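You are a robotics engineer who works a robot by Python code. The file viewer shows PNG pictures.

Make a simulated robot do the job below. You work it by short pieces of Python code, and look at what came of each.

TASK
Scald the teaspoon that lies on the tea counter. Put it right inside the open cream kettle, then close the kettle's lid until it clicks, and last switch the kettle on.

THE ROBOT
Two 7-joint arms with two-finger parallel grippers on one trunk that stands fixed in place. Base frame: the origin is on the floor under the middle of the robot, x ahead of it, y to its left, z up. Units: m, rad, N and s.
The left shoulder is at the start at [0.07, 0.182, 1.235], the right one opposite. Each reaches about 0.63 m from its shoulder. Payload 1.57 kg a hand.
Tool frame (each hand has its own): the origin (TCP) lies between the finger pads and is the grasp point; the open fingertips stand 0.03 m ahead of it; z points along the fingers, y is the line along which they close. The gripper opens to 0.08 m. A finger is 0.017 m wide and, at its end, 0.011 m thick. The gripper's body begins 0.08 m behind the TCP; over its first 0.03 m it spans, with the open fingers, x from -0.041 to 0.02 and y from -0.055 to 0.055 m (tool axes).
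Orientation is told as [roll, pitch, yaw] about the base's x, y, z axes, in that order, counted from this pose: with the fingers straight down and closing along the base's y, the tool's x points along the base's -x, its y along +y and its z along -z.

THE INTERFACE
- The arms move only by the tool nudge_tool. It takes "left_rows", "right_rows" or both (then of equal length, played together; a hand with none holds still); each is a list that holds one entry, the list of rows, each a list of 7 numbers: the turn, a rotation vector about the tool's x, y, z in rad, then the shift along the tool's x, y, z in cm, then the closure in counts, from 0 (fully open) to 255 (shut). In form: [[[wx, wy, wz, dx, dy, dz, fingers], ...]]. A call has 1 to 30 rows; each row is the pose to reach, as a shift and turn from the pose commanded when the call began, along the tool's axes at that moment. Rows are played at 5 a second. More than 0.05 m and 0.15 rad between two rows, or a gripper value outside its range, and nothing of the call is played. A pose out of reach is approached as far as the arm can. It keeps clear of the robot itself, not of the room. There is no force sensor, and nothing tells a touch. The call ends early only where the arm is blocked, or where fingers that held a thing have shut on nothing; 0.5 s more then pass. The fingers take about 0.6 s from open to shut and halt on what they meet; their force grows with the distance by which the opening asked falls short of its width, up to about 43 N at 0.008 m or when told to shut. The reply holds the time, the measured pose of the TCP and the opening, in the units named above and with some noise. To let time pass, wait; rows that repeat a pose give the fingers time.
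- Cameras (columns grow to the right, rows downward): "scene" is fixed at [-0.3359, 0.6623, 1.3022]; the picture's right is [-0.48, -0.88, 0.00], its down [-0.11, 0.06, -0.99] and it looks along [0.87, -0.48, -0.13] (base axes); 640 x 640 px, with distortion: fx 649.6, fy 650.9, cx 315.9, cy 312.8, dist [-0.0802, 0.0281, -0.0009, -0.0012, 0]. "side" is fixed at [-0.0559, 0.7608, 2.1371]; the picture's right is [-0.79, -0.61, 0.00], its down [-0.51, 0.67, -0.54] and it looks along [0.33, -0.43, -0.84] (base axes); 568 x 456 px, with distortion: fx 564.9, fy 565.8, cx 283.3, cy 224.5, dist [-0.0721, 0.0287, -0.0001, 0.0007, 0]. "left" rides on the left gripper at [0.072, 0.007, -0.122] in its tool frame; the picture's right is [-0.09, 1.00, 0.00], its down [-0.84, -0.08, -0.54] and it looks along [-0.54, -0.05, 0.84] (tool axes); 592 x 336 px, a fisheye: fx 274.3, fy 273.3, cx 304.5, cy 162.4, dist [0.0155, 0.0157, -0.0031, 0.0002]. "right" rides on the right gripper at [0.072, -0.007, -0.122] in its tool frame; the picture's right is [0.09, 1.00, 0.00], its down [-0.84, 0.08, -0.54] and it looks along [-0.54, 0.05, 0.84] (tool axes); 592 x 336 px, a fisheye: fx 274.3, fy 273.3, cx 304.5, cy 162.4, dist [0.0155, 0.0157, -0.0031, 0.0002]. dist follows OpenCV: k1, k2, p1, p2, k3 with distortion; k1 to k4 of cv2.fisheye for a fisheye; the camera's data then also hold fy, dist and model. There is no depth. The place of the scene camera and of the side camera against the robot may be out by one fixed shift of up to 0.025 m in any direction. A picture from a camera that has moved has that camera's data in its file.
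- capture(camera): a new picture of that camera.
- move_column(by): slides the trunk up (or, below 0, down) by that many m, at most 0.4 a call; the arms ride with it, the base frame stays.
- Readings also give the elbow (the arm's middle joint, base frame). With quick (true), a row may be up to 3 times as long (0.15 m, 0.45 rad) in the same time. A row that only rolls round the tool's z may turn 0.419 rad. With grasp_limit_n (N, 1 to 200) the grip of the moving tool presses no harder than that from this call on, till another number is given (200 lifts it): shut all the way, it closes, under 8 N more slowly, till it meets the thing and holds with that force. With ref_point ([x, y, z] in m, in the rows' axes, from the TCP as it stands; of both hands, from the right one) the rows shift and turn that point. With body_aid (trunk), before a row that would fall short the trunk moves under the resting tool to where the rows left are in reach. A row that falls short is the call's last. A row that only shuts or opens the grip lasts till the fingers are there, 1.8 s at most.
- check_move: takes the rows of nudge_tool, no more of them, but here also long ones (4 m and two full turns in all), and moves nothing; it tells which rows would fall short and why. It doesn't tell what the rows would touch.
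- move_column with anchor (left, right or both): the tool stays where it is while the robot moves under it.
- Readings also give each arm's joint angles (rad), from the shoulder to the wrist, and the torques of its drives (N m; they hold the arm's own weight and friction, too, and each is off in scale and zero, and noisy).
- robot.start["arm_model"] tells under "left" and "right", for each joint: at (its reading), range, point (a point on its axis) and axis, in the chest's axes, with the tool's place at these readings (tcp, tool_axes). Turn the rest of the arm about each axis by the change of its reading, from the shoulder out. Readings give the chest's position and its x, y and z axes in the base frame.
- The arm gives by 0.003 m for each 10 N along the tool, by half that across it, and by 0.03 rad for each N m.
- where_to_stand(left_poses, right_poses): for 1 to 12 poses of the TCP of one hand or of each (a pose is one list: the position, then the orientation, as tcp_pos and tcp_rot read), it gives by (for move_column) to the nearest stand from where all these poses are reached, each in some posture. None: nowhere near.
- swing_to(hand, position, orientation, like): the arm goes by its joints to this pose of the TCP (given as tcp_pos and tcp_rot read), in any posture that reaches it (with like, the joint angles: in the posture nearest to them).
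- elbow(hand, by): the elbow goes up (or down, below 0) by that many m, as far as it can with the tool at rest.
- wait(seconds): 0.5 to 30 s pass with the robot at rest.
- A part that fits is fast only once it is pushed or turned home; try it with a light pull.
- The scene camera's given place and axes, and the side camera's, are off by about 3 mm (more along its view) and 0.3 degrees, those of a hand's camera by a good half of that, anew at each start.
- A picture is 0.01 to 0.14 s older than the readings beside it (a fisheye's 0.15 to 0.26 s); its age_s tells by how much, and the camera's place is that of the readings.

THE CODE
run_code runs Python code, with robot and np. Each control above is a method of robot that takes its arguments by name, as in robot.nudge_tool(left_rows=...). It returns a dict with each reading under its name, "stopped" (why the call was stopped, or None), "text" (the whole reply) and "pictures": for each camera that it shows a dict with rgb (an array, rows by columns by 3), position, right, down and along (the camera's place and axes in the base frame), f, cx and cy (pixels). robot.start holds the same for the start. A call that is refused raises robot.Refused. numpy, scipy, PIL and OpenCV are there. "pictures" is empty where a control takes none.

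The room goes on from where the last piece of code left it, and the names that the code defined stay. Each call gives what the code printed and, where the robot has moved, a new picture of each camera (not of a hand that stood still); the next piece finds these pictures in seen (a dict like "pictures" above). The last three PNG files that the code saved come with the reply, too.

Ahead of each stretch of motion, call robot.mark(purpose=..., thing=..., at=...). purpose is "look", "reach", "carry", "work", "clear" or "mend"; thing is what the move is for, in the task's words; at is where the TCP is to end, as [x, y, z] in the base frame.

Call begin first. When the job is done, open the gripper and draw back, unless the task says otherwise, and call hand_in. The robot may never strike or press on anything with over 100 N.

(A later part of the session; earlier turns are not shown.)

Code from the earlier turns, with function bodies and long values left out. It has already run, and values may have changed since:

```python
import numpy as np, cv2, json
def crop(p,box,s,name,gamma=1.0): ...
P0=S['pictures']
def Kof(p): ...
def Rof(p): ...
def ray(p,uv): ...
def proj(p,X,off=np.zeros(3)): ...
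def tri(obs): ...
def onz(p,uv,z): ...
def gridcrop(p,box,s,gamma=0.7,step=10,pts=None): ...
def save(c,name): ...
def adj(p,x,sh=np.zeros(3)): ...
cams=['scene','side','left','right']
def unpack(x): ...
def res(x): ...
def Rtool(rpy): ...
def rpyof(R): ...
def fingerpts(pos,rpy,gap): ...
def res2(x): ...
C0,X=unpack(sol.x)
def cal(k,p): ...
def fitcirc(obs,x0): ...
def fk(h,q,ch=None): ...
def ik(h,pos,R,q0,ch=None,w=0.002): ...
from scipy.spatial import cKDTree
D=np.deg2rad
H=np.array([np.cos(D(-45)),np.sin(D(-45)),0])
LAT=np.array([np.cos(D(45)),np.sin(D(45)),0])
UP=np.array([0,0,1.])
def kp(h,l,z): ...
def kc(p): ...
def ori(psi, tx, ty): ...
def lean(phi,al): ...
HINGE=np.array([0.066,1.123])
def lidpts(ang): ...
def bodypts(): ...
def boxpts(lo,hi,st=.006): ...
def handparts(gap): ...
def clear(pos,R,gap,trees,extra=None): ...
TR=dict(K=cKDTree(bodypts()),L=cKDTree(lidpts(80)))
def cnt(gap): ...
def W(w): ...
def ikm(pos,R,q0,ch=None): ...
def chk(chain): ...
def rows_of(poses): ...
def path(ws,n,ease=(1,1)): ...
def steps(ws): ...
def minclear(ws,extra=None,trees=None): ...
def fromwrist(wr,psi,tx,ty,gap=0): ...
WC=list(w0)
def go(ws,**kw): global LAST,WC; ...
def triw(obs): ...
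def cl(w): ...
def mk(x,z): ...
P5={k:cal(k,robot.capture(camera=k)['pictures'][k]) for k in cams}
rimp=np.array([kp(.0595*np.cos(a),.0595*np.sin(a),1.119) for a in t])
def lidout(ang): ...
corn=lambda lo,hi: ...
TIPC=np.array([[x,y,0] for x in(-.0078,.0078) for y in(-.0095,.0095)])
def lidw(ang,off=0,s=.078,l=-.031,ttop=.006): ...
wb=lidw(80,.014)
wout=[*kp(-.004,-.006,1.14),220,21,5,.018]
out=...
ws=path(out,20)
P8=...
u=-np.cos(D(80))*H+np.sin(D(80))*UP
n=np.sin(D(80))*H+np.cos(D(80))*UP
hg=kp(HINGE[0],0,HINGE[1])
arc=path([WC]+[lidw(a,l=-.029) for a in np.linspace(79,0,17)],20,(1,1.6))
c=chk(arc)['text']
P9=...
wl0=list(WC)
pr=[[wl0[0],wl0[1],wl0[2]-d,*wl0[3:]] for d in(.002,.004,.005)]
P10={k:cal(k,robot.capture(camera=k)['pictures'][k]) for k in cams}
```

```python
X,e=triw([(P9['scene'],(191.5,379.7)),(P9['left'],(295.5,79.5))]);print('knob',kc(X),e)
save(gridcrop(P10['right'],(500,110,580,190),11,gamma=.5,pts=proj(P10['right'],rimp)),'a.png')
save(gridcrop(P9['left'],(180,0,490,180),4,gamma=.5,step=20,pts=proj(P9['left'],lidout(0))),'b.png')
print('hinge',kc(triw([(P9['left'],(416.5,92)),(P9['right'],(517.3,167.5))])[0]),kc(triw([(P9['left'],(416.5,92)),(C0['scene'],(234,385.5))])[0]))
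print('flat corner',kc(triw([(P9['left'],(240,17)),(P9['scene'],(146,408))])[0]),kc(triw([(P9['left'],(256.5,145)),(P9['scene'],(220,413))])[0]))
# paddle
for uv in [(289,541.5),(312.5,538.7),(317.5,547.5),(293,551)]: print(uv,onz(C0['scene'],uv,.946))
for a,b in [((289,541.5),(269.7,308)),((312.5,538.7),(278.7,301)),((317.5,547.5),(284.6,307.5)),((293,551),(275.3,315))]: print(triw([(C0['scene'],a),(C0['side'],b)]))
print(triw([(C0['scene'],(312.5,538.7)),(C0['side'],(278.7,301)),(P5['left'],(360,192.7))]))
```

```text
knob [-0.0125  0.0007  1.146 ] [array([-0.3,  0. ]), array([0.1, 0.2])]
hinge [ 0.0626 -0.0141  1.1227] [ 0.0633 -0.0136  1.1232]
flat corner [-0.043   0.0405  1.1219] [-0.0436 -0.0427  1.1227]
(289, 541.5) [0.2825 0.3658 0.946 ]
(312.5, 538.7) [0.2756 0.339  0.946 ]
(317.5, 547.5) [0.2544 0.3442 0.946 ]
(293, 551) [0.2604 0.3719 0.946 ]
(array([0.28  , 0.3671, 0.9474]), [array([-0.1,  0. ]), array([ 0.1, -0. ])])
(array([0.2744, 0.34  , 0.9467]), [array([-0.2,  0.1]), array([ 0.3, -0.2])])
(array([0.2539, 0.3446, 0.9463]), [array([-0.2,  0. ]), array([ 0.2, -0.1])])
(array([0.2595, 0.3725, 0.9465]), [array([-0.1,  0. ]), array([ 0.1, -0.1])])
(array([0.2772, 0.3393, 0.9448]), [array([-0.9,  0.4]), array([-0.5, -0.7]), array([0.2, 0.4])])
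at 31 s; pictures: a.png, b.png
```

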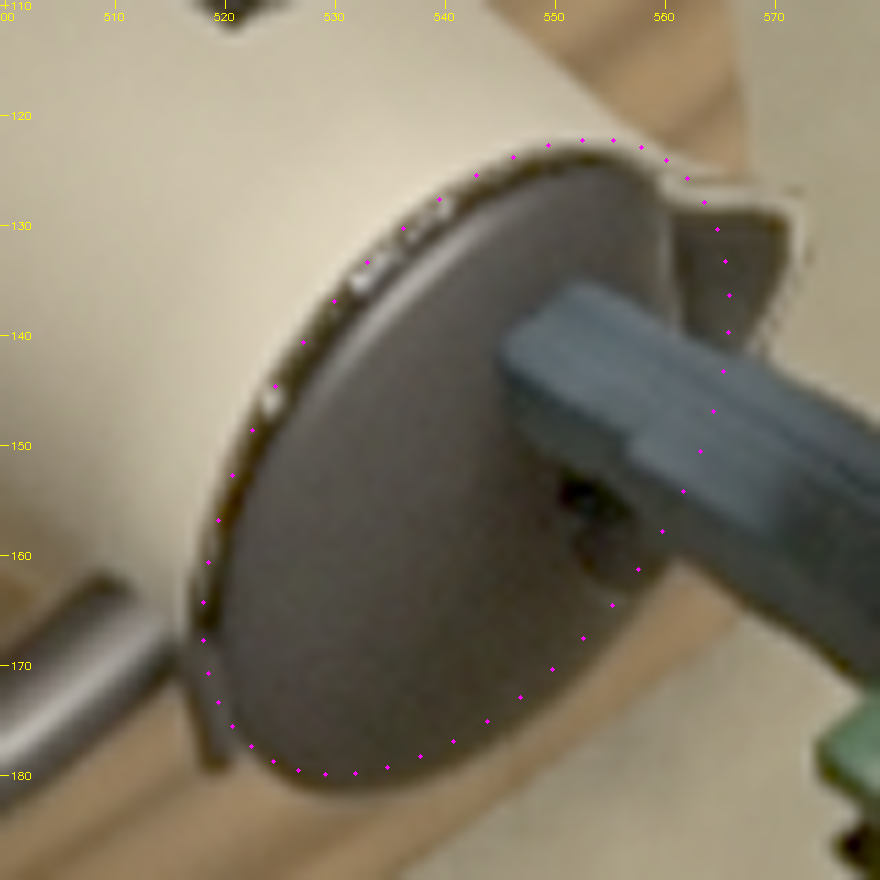

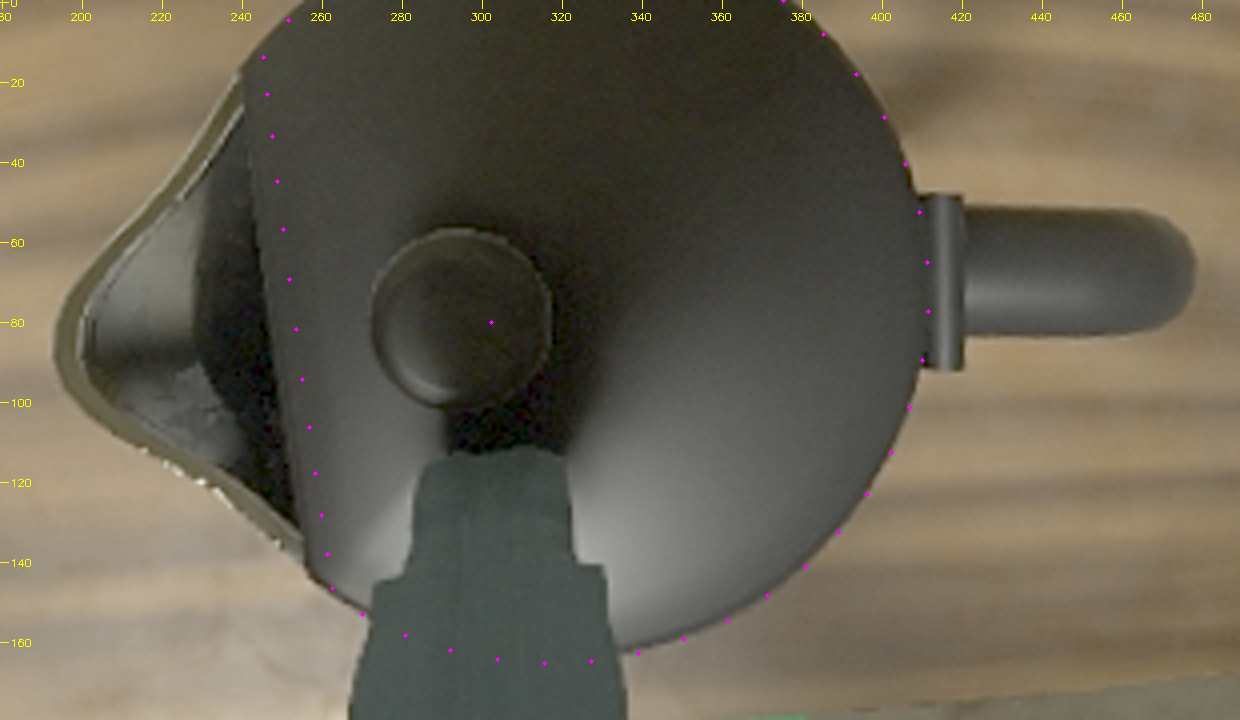

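```python
TR2=dict(K=TR['K'],L=cKDTree(lidpts(0)),R=TR['R'])
SW=np.array([.2662,.3515,.9467])
opts={}
for psi,phi,al in((225,25,70),(205,20,65),(195,16,65),(180,15,70),(210,22,55)):
    o=[psi,*lean(phi,al)]
    wsw=[SW[0],SW[1]-.001,SW[2]+.022,*o,0]
    route=[WC,[wl0[0]-.003,wl0[1]-.008,1.148,224,7,8,0],[.258,.39,1.152,.6*225+.4*psi,8,12,0],[.256,.352,1.10,.2*225+.8*psi,o[1],o[2]*.85,0],[.263,.347,1.02,*o,0],wsw]
    ws=path(route,16);pz=[[SW[0],SW[1],SW[2]-.012,*o,0]]
    opts[psi]=(ws,o)
    print(psi,phi,al,steps(ws),minclear(list(ws[2:])+pz,trees=TR2),chk(list(ws)+pz)['text'])
```

```text
225 25 70 (np.float64(0.022), 0.04) {'f-K': (0.021, 14), 'f-L': (0.02, 0), 'c-K': (0.029, 14), 'c-L': (0.035, 13)} every row is in reach
205 20 65 (np.float64(0.023), 0.05) {'f-K': (0.019, 14), 'f-L': (0.019, 0), 'b-K': (0.037, 14), 'b-L': (0.05, 11), 'c-K': (0.038, 14), 'c-L': (0.046, 13)} every row is in reach
195 16 65 (np.float64(0.026), 0.063) {'f-K': (0.018, 14), 'f-L': (0.019, 0), 'b-K': (0.024, 14), 'b-L': (0.037, 11), 'c-K': (0.031, 14), 'c-L': (0.054, 12)} every row is in reach
180 15 70 (np.float64(0.03), 0.083) {'f-K': (0.019, 14), 'f-L': (0.02, 0), 'b-K': (0.02, 14), 'b-L': (0.034, 11), 'c-K': (0.039, 14)} every row is in reach
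210 22 55 (np.float64(0.023), 0.044) {'f-K': (0.019, 14), 'f-L': (0.019, 0), 'b-K': (0.044, 14), 'b-L': (0.059, 11), 'c-K': (0.031, 14), 'c-L': (0.037, 13)} left hand would fall short: row 12, 13, 14 (row 12: joint 4 at its end (1 is at the shoulder); short by 0.023 m and 0.017 rad; another posture of the arm reaches the last pose; with body_aid the robot looks for a place from which the rows are in reach)
at 31 s; pictures: scene, side
```

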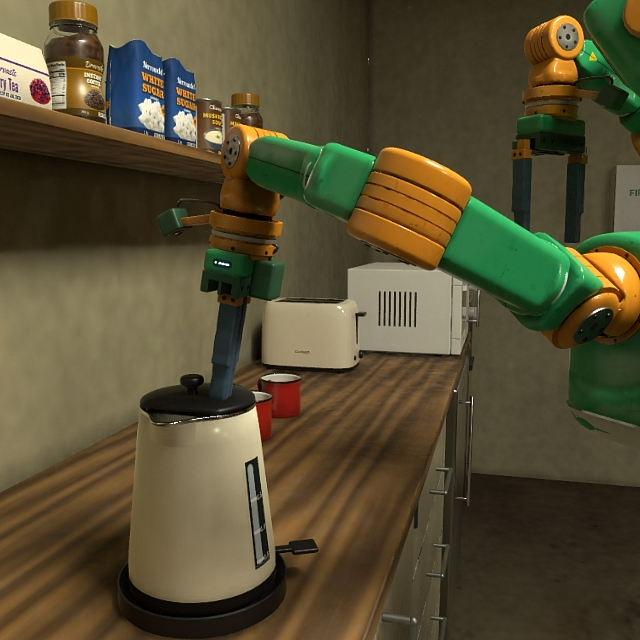

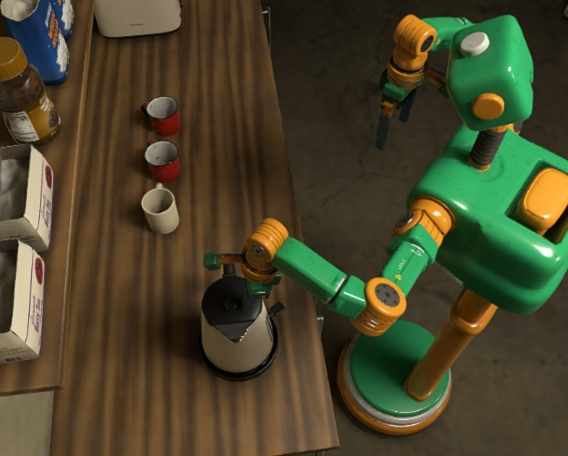

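```python
psi=200;o=[psi,*lean(17,70)]
wsw=[SW[0],SW[1]-.001,SW[2]+.02,*o,0]
route=[WC,[wl0[0]-.001,wl0[1]-.003,1.143,224.5,7,7.5,0],[.258,.39,1.152,.6*225+.4*psi,7,11,0],[.256,.352,1.10,.2*225+.8*psi,o[1],o[2]*.85,0],[.263,.349,1.02,*o,0],wsw]
ws=path(route,16);c=chk(list(ws)+[[SW[0],SW[1],SW[2]-.015,*o,0]])['text'];print(c,steps(ws),minclear(ws[2:],trees=TR2))
if c.startswith('every'):
    robot.mark(purpose='reach',thing="kettle's switch",at=W(wsw)[0].tolist())
    r=go(ws)
    P11={k:cal(k,robot.capture(camera=k)['pictures'][k]) for k in cams}
    save(np.vstack([gridcrop(P10['scene'],(125,360,285,435),7,gamma=.6),gridcrop(P11['scene'],(125,360,285,435),7,gamma=.6)]),'a.png')
    PAD=np.array([[.28,.3671,.9474],[.2744,.34,.9467],[.2539,.3446,.9463],[.2595,.3725,.9465],SW])
    save(gridcrop(P11['left'],(220,20,380,170),6,gamma=.5,pts=proj(P11['left'],PAD)),'b.png')
    save(gridcrop(P11['scene'],(240,480,350,600),7,gamma=.6,pts=proj(P11['scene'],PAD)),'c.png')
```

```text
every row is in reach (np.float64(0.025), 0.056) {'f-K': (0.027, 13), 'f-L': (0.018, 0), 'b-K': (0.033, 13), 'b-L': (0.04, 11), 'c-K': (0.033, 13), 'c-L': (0.051, 12)}
time: 34.6
left_tcp_pos: [0.2615, 0.3416, 0.9944]
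left_tcp_rot: [-0.228, 0.19, -2.809]
left_finger_gap: 0.0
left_joint angles: [0.122, 1.714, -0.417, 2.368, -1.957, 1.398, 1.196]
left_joint torques: [3.0, 4.38, 2.72, -0.27, -0.26, 0.06, 0.0]
left_elbow: [0.0897, 0.4001, 1.259]
right_tcp_pos: [0.2248, 0.0366, 1.314]
right_tcp_rot: [0.001, 0.003, 0.002]
right_finger_gap: 0.0799
right_joint angles: [2.615, -0.119, -1.499, 0.974, -0.597, 2.011, -1.773]
right_joint torques: [2.88, 2.74, 1.05, -2.51, 0.01, 0.02, -0.06]
right_elbow: [0.1769, -0.1372, 1.418]
left joints allow a turn about the tool's z of: [4.538, -1.745]
trunk travel left (down, up): [-0.872, 0.068]
chest position: [0.0019, 0.003, 1.2339]
chest axes: [[1.0, 0.0, -0.0014], [0.0, 1.0, -0.0019], [0.0014, 0.0019, 1.0]]
STOPPED None
err [-0.0017 -0.0007 -0.001 ] [-0.0016 -0.0015  0.005 ]
at 35 s; pictures: scene, left, side, a.png, b.png, c.png
```

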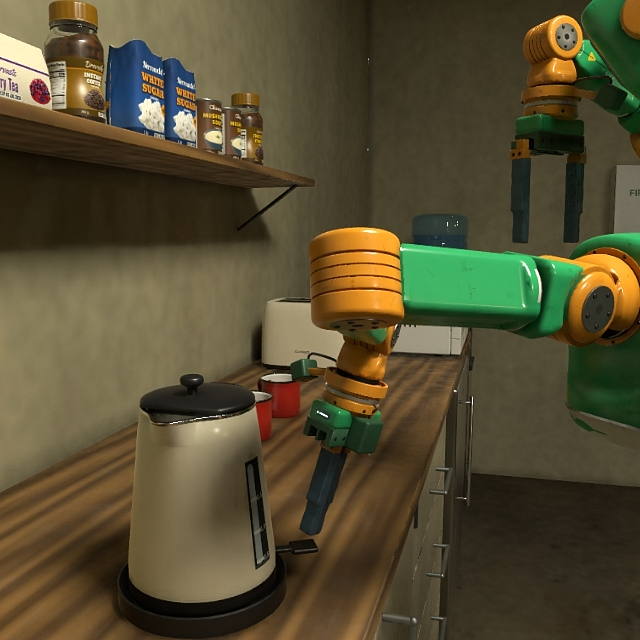

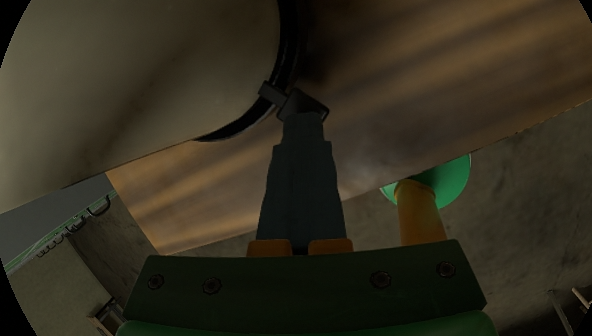

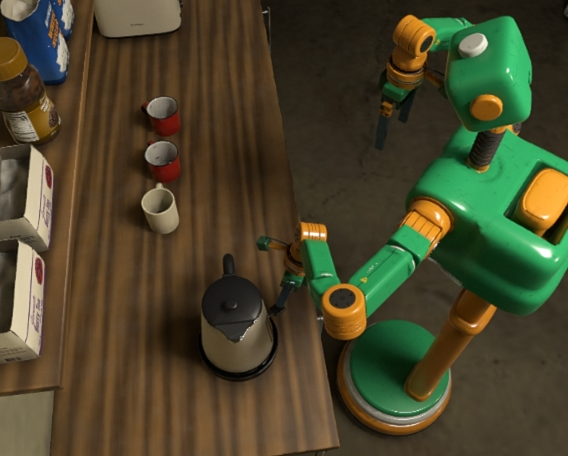

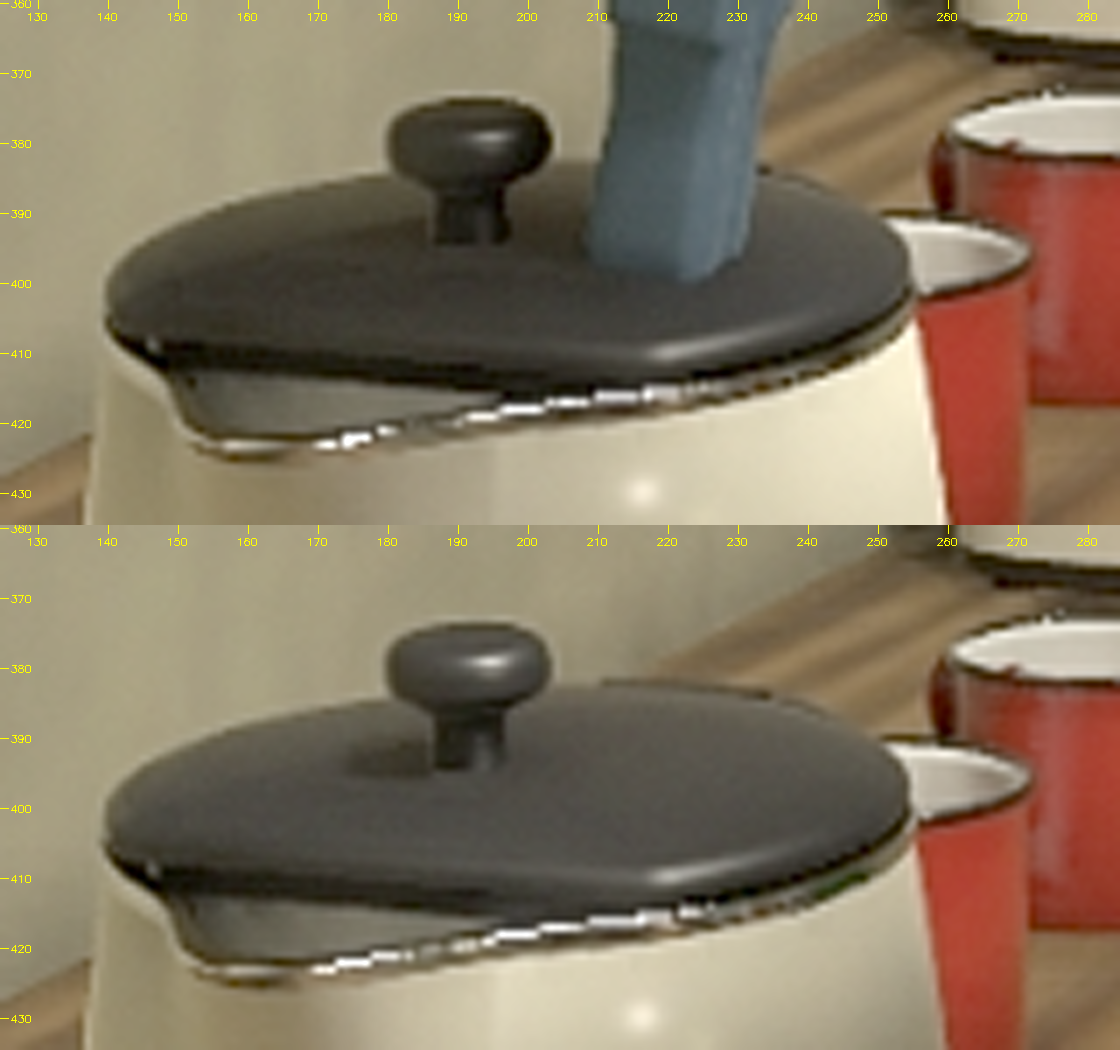

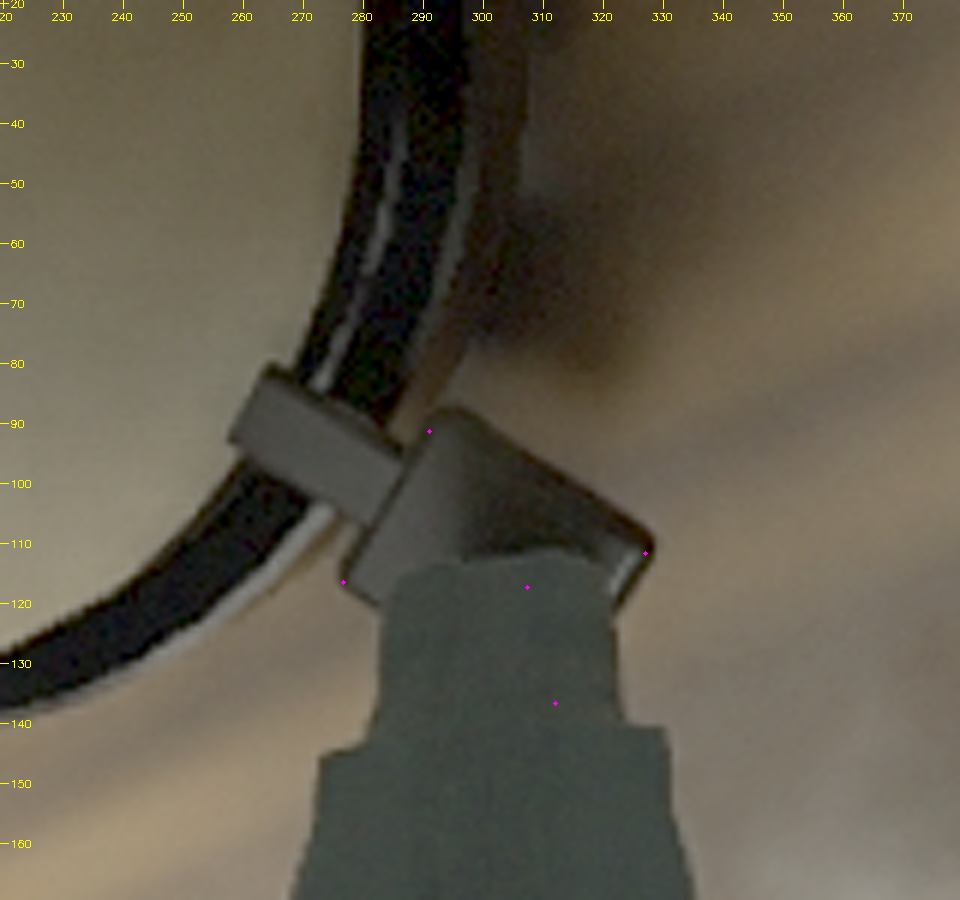

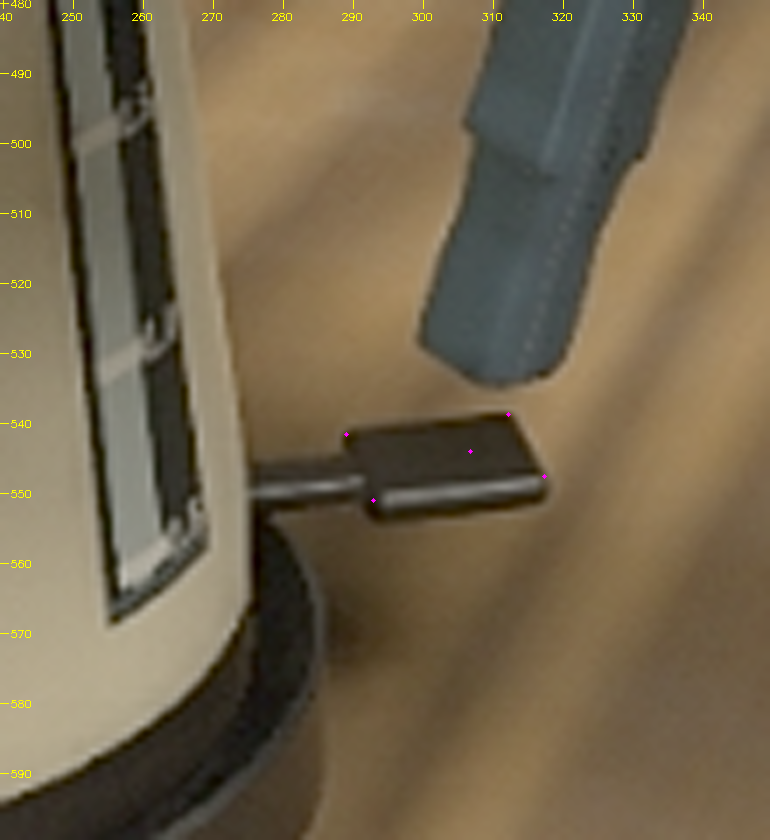

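```python
wp=[.2692,.3578,.9415,*o,0]
ws=path([WC,[.2685,.356,.953,*o,0],wp],7)
c=chk(ws)['text'];print(c)
if c.startswith('every'):
    robot.mark(purpose='work',thing="kettle's switch",at=W(wp)[0].tolist())
    r=go(ws)
    P12={k:cal(k,robot.capture(camera=k)['pictures'][k]) for k in cams}
    save(gridcrop(P12['scene'],(240,480,350,600),7,gamma=.6,pts=proj(P12['scene'],PAD)),'c.png')
```

```text
every row is in reach
time: 36.3
left_tcp_pos: [0.2657, 0.3475, 0.9714]
left_tcp_rot: [-0.228, 0.191, -2.809]
left_finger_gap: 0.0
left_joint angles: [0.075, 1.648, -0.459, 2.3, -2.056, 1.361, 1.175]
left_joint torques: [2.0, 3.32, 2.31, 0.14, -0.16, -0.06, -0.02]
left_elbow: [0.0898, 0.4013, 1.2426]
right_tcp_pos: [0.2243, 0.0365, 1.314]
right_tcp_rot: [0.001, 0.003, 0.002]
right_finger_gap: 0.0799
right_joint angles: [2.615, -0.119, -1.499, 0.974, -0.597, 2.011, -1.773]
right_joint torques: [3.13, 3.0, 1.1, -2.51, -0.01, 0.01, -0.09]
right_elbow: [0.1769, -0.1372, 1.418]
left joints allow a turn about the tool's z of: [4.712, -1.745]
trunk travel left (down, up): [-0.872, 0.068]
chest position: [0.0015, 0.0029, 1.2339]
chest axes: [[1.0, 0.0, -0.001], [0.0, 1.0, -0.0017], [0.001, 0.0017, 1.0]]
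STOPPED None
err [-0.0005 -0.0021  0.0012] [-0.0013 -0.0025  0.005 ]
at 36 s; pictures: scene, left, side, c.png
```

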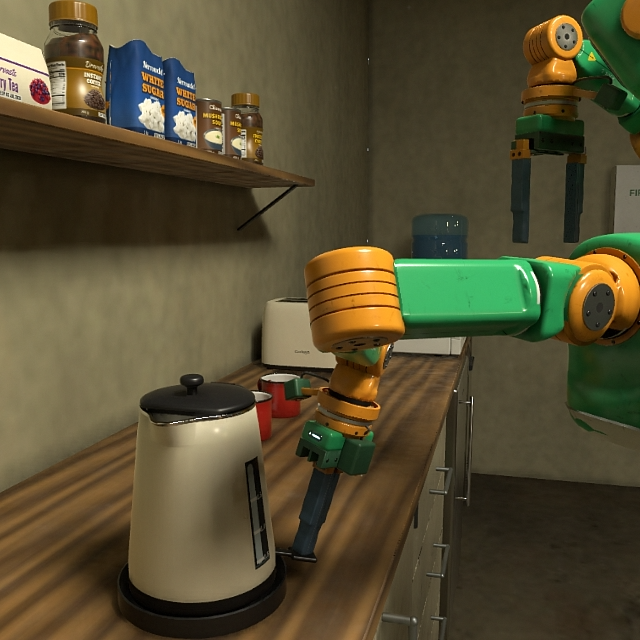

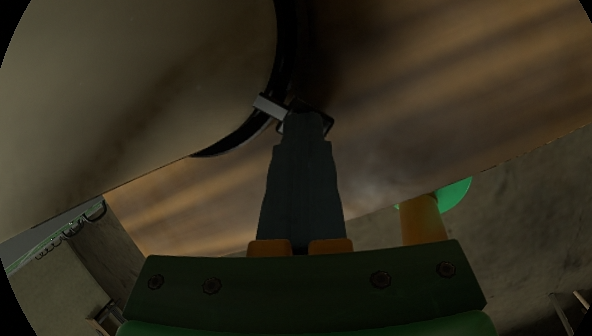

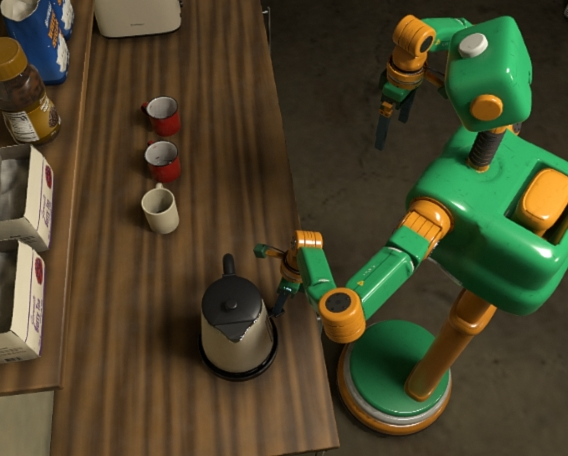

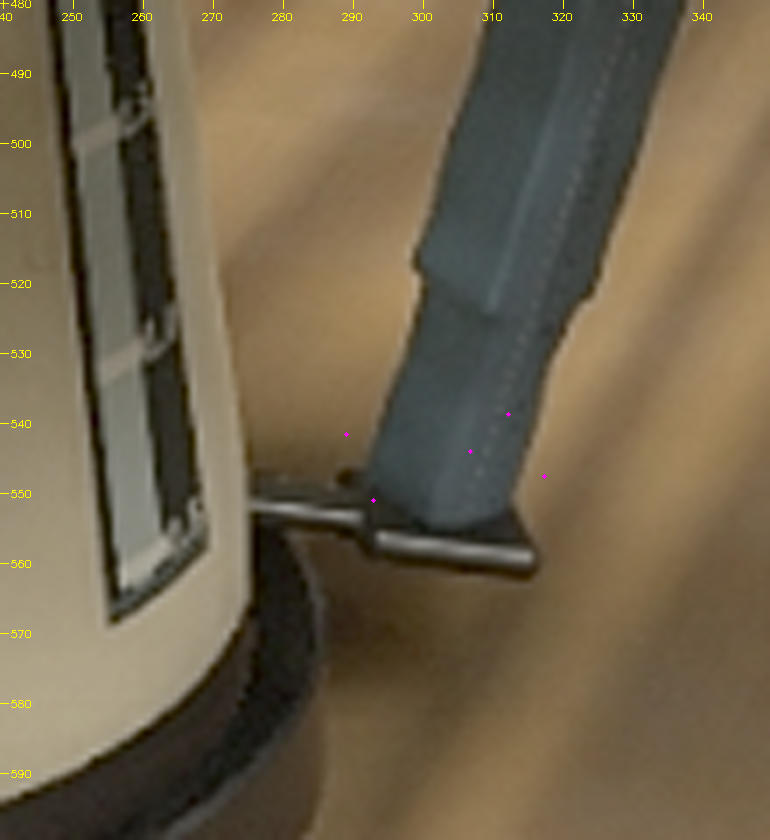

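```python
wp=[.2694,.3586,.9385,*o,0]
robot.mark(purpose='work',thing="kettle's switch",at=W(wp)[0].tolist())
r=go(path([WC,wp],2,(0,0)))
P13={k:cal(k,robot.capture(camera=k)['pictures'][k]) for k in cams}
save(np.hstack([gridcrop(P['scene'],(245,510,330,610),7,gamma=.6) for P in(P12,P13)]),'c.png')
```

```text
time: 36.8
left_tcp_pos: [0.2657, 0.3474, 0.9711]
left_tcp_rot: [-0.232, 0.193, -2.81]
left_finger_gap: 0.0
left_joint angles: [0.073, 1.641, -0.459, 2.297, -2.065, 1.365, 1.171]
left_joint torques: [0.77, 1.93, 0.97, 0.23, 0.36, -0.33, 0.0]
left_elbow: [0.0918, 0.4006, 1.2383]
right_tcp_pos: [0.2253, 0.0359, 1.3134]
right_tcp_rot: [0.003, 0.001, 0.002]
right_finger_gap: 0.0799
right_joint angles: [2.613, -0.12, -1.501, 0.972, -0.599, 2.011, -1.775]
right_joint torques: [2.89, 2.83, 0.94, -2.5, -0.03, 0.01, -0.05]
right_elbow: [0.178, -0.1317, 1.4232]
left joints allow a turn about the tool's z of: [4.712, -1.745]
trunk travel left (down, up): [-0.872, 0.068]
chest position: [0.0005, 0.0023, 1.2349]
chest axes: [[1.0, 0.0001, -0.0001], [-0.0001, 1.0, -0.0007], [0.0001, 0.0007, 1.0]]
STOPPED None
err [-0.0007 -0.003   0.0039] [ 0.0031 -0.0031  0.0048]
at 37 s; pictures: scene, side, c.png
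```

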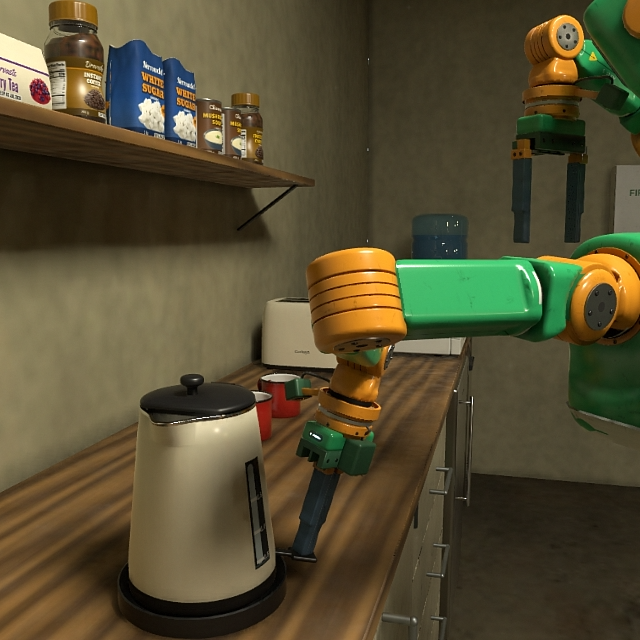

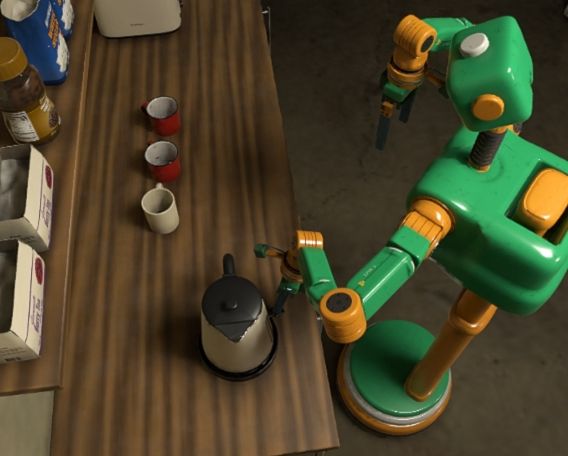

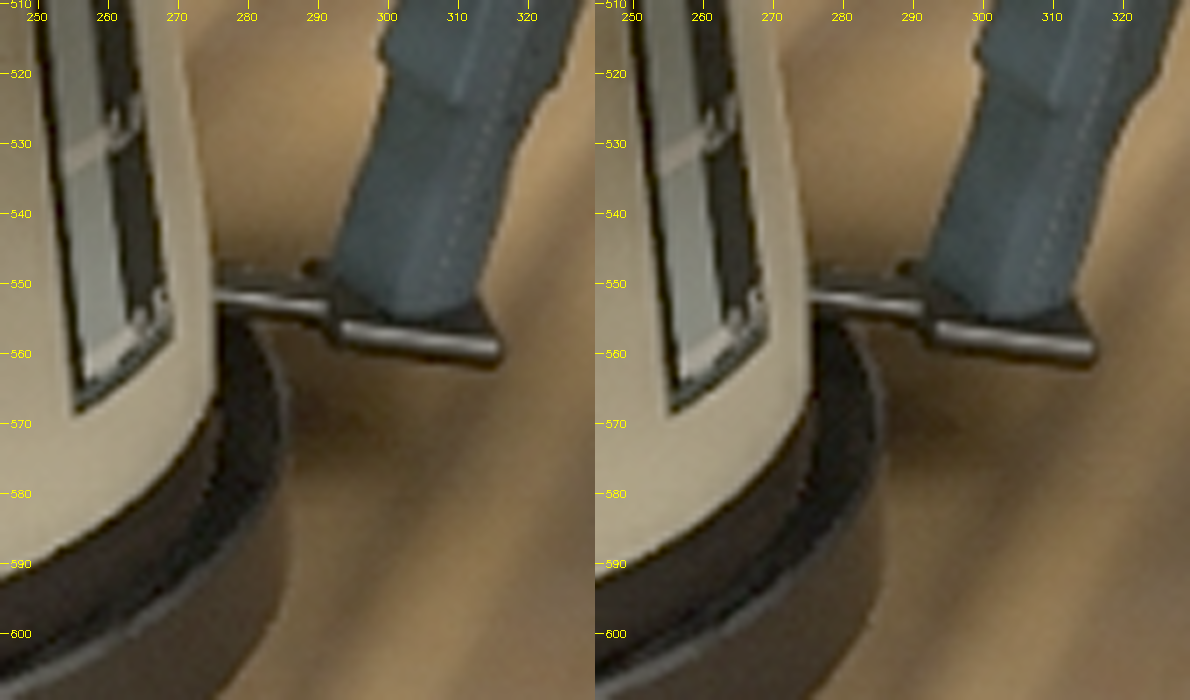

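```python
wend=[.28,.255,1.07,193,3,2,.08]
ws=path([WC,[.2675,.352,.968,200,o[1],o[2]-1,0],[.271,.315,1.02,197,4.5,9,.035],wend],11)
c=chk(ws)['text'];print(c,steps(ws),minclear(ws,trees=TR2),minclear([wend],trees=TR2))
if c.startswith('every'):
    robot.mark(purpose='clear',thing='kettle',at=W(wend)[0].tolist())
    r=go(ws)
    P14={k:cal(k,robot.capture(camera=k)['pictures'][k]) for k in cams}
    save(np.hstack([gridcrop(P['scene'],(110,360,330,640),3,gamma=.7,step=20) for P in(P0,P14)]),'a.png')
    save(np.hstack([gridcrop(P['scene'],(245,510,330,610),5,gamma=.6) for P in(P0,P13,P14)]),'b.png')
    save(gridcrop(P14['left'],(0,0,592,336),2,gamma=.6,step=50),'c.png')
```

```text
every row is in reach (np.float64(0.021), 0.039) {'f-K': (0.018, 0), 'b-K': (0.022, 0), 'b-L': (0.04, 2), 'c-K': (0.025, 0), 'c-L': (0.046, 1)} {}
time: 39.2
left_tcp_pos: [0.2794, 0.2535, 1.0989]
left_tcp_rot: [-0.027, 0.063, -2.91]
left_finger_gap: 0.0799
left_joint angles: [-0.215, 2.023, 0.41, 2.285, -1.199, 1.401, 1.061]
left_joint torques: [3.58, 2.64, 2.17, -1.26, -0.14, 0.04, -0.02]
left_elbow: [0.1115, 0.3786, 1.3326]
right_tcp_pos: [0.2264, 0.0372, 1.3121]
right_tcp_rot: [0.001, 0.003, 0.002]
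right_finger_gap: 0.0799
right_joint angles: [2.613, -0.117, -1.499, 0.986, -0.597, 2.002, -1.768]
right_joint torques: [3.32, 3.78, 1.29, -1.98, 0.04, -0.04, 0.0]
right_elbow: [0.1779, -0.133, 1.4234]
left joints allow a turn about the tool's z of: [4.014, -2.269]
trunk travel left (down, up): [-0.872, 0.068]
chest position: [0.0011, 0.002, 1.236]
chest axes: [[1.0, 0.0, -0.0017], [0.0, 1.0, -0.0016], [0.0017, 0.0016, 1.0]]
STOPPED None
err [ 0.001  -0.0005 -0.001 ] [ 0.0055 -0.003   0.0056]
at 39 s; pictures: scene, left, side, a.png, b.png, c.png
```

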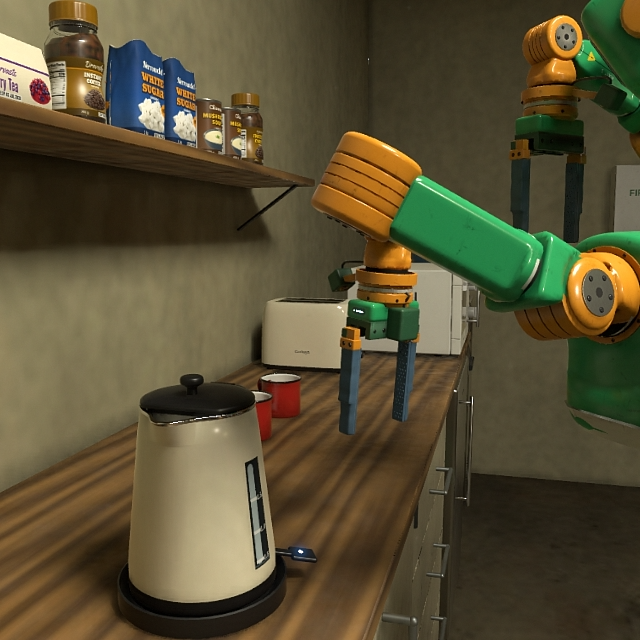

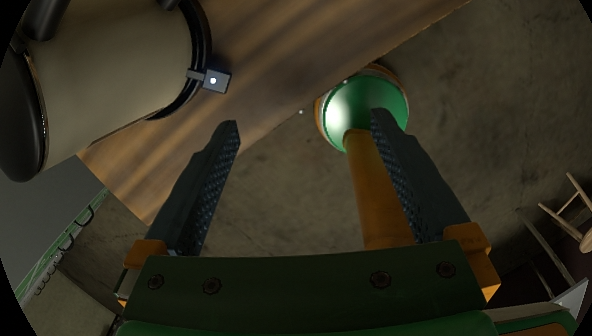

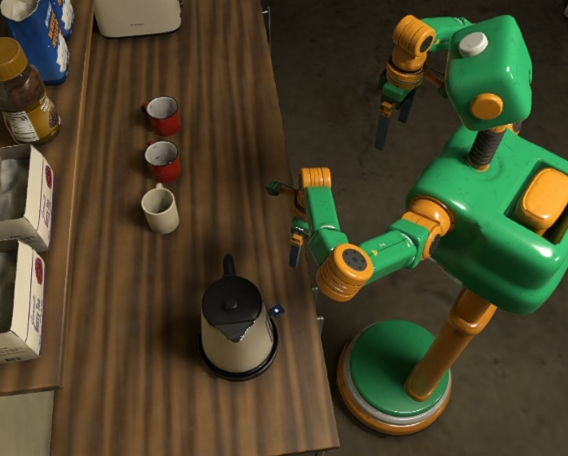

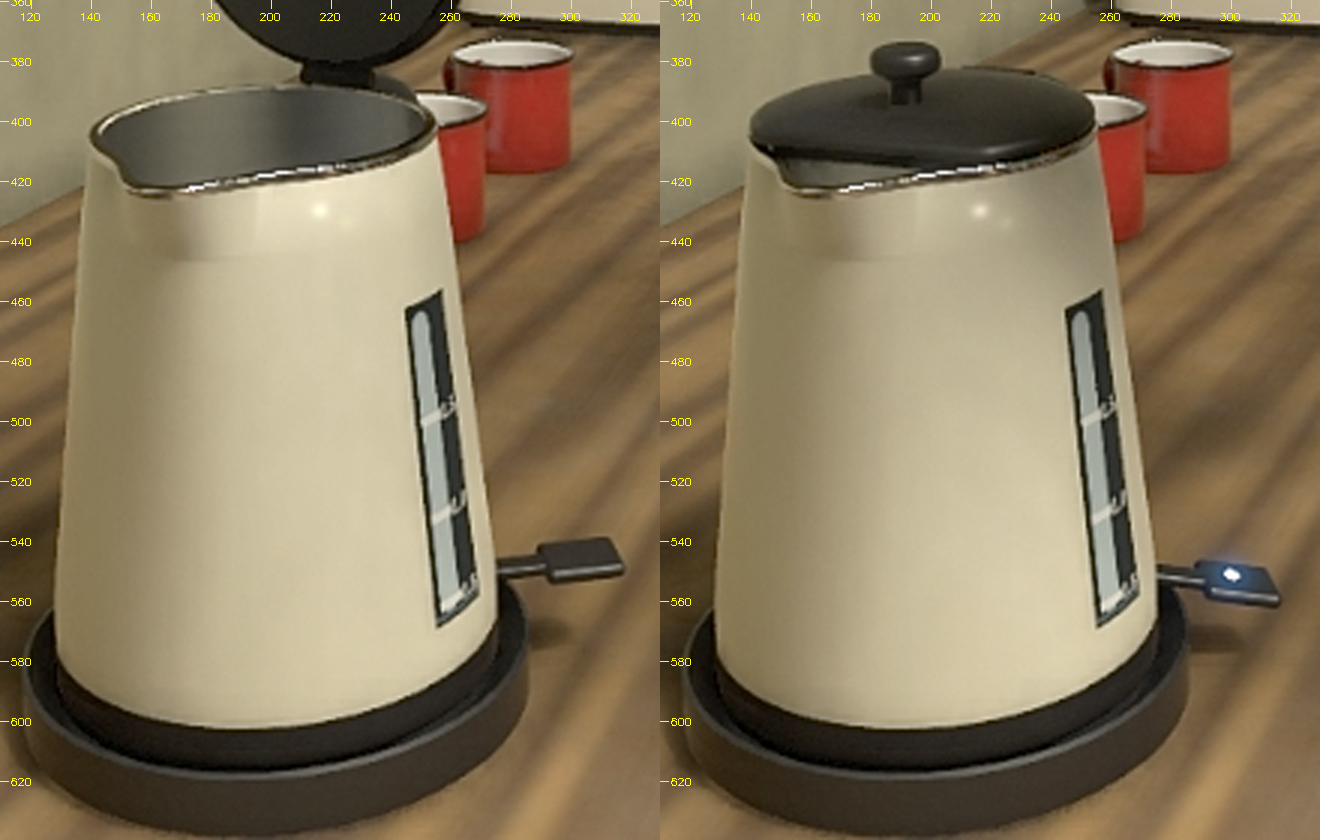

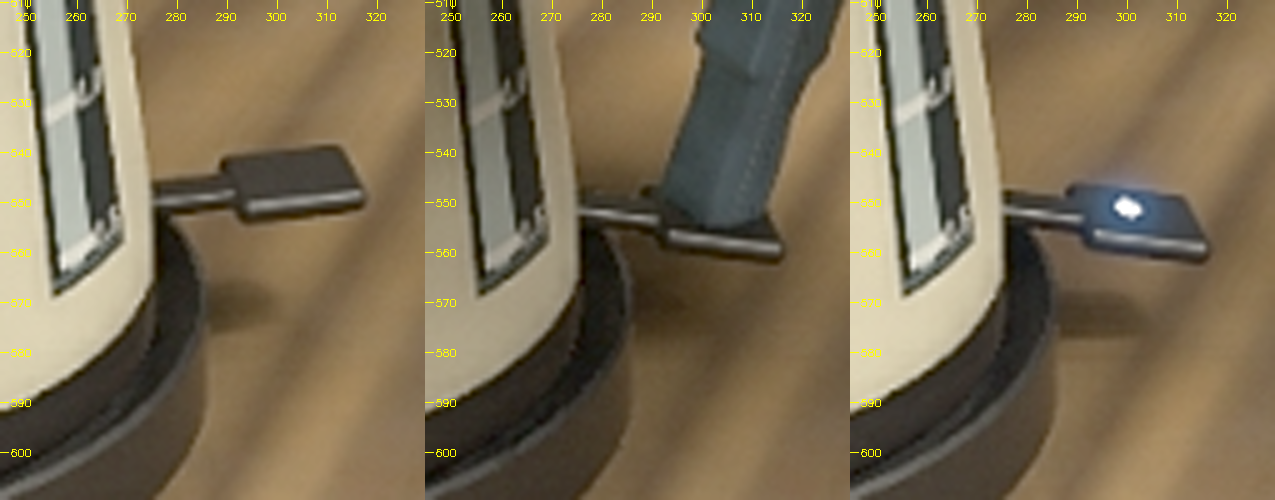

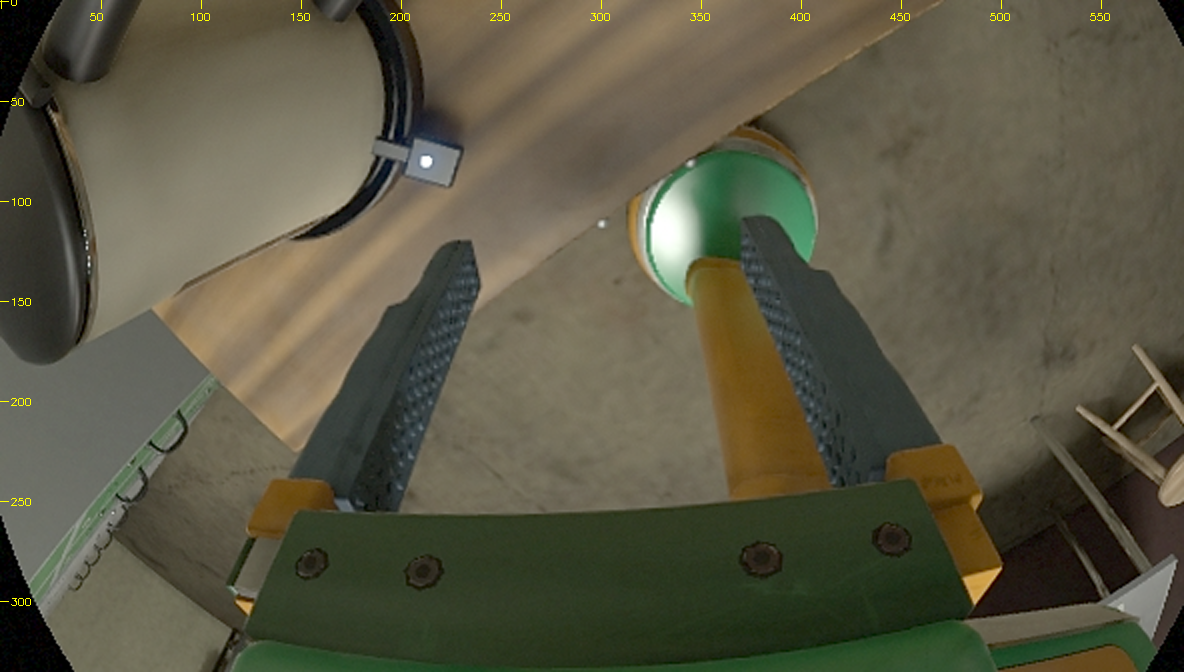

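Request:
hand_in()

```text
Handed in.
```

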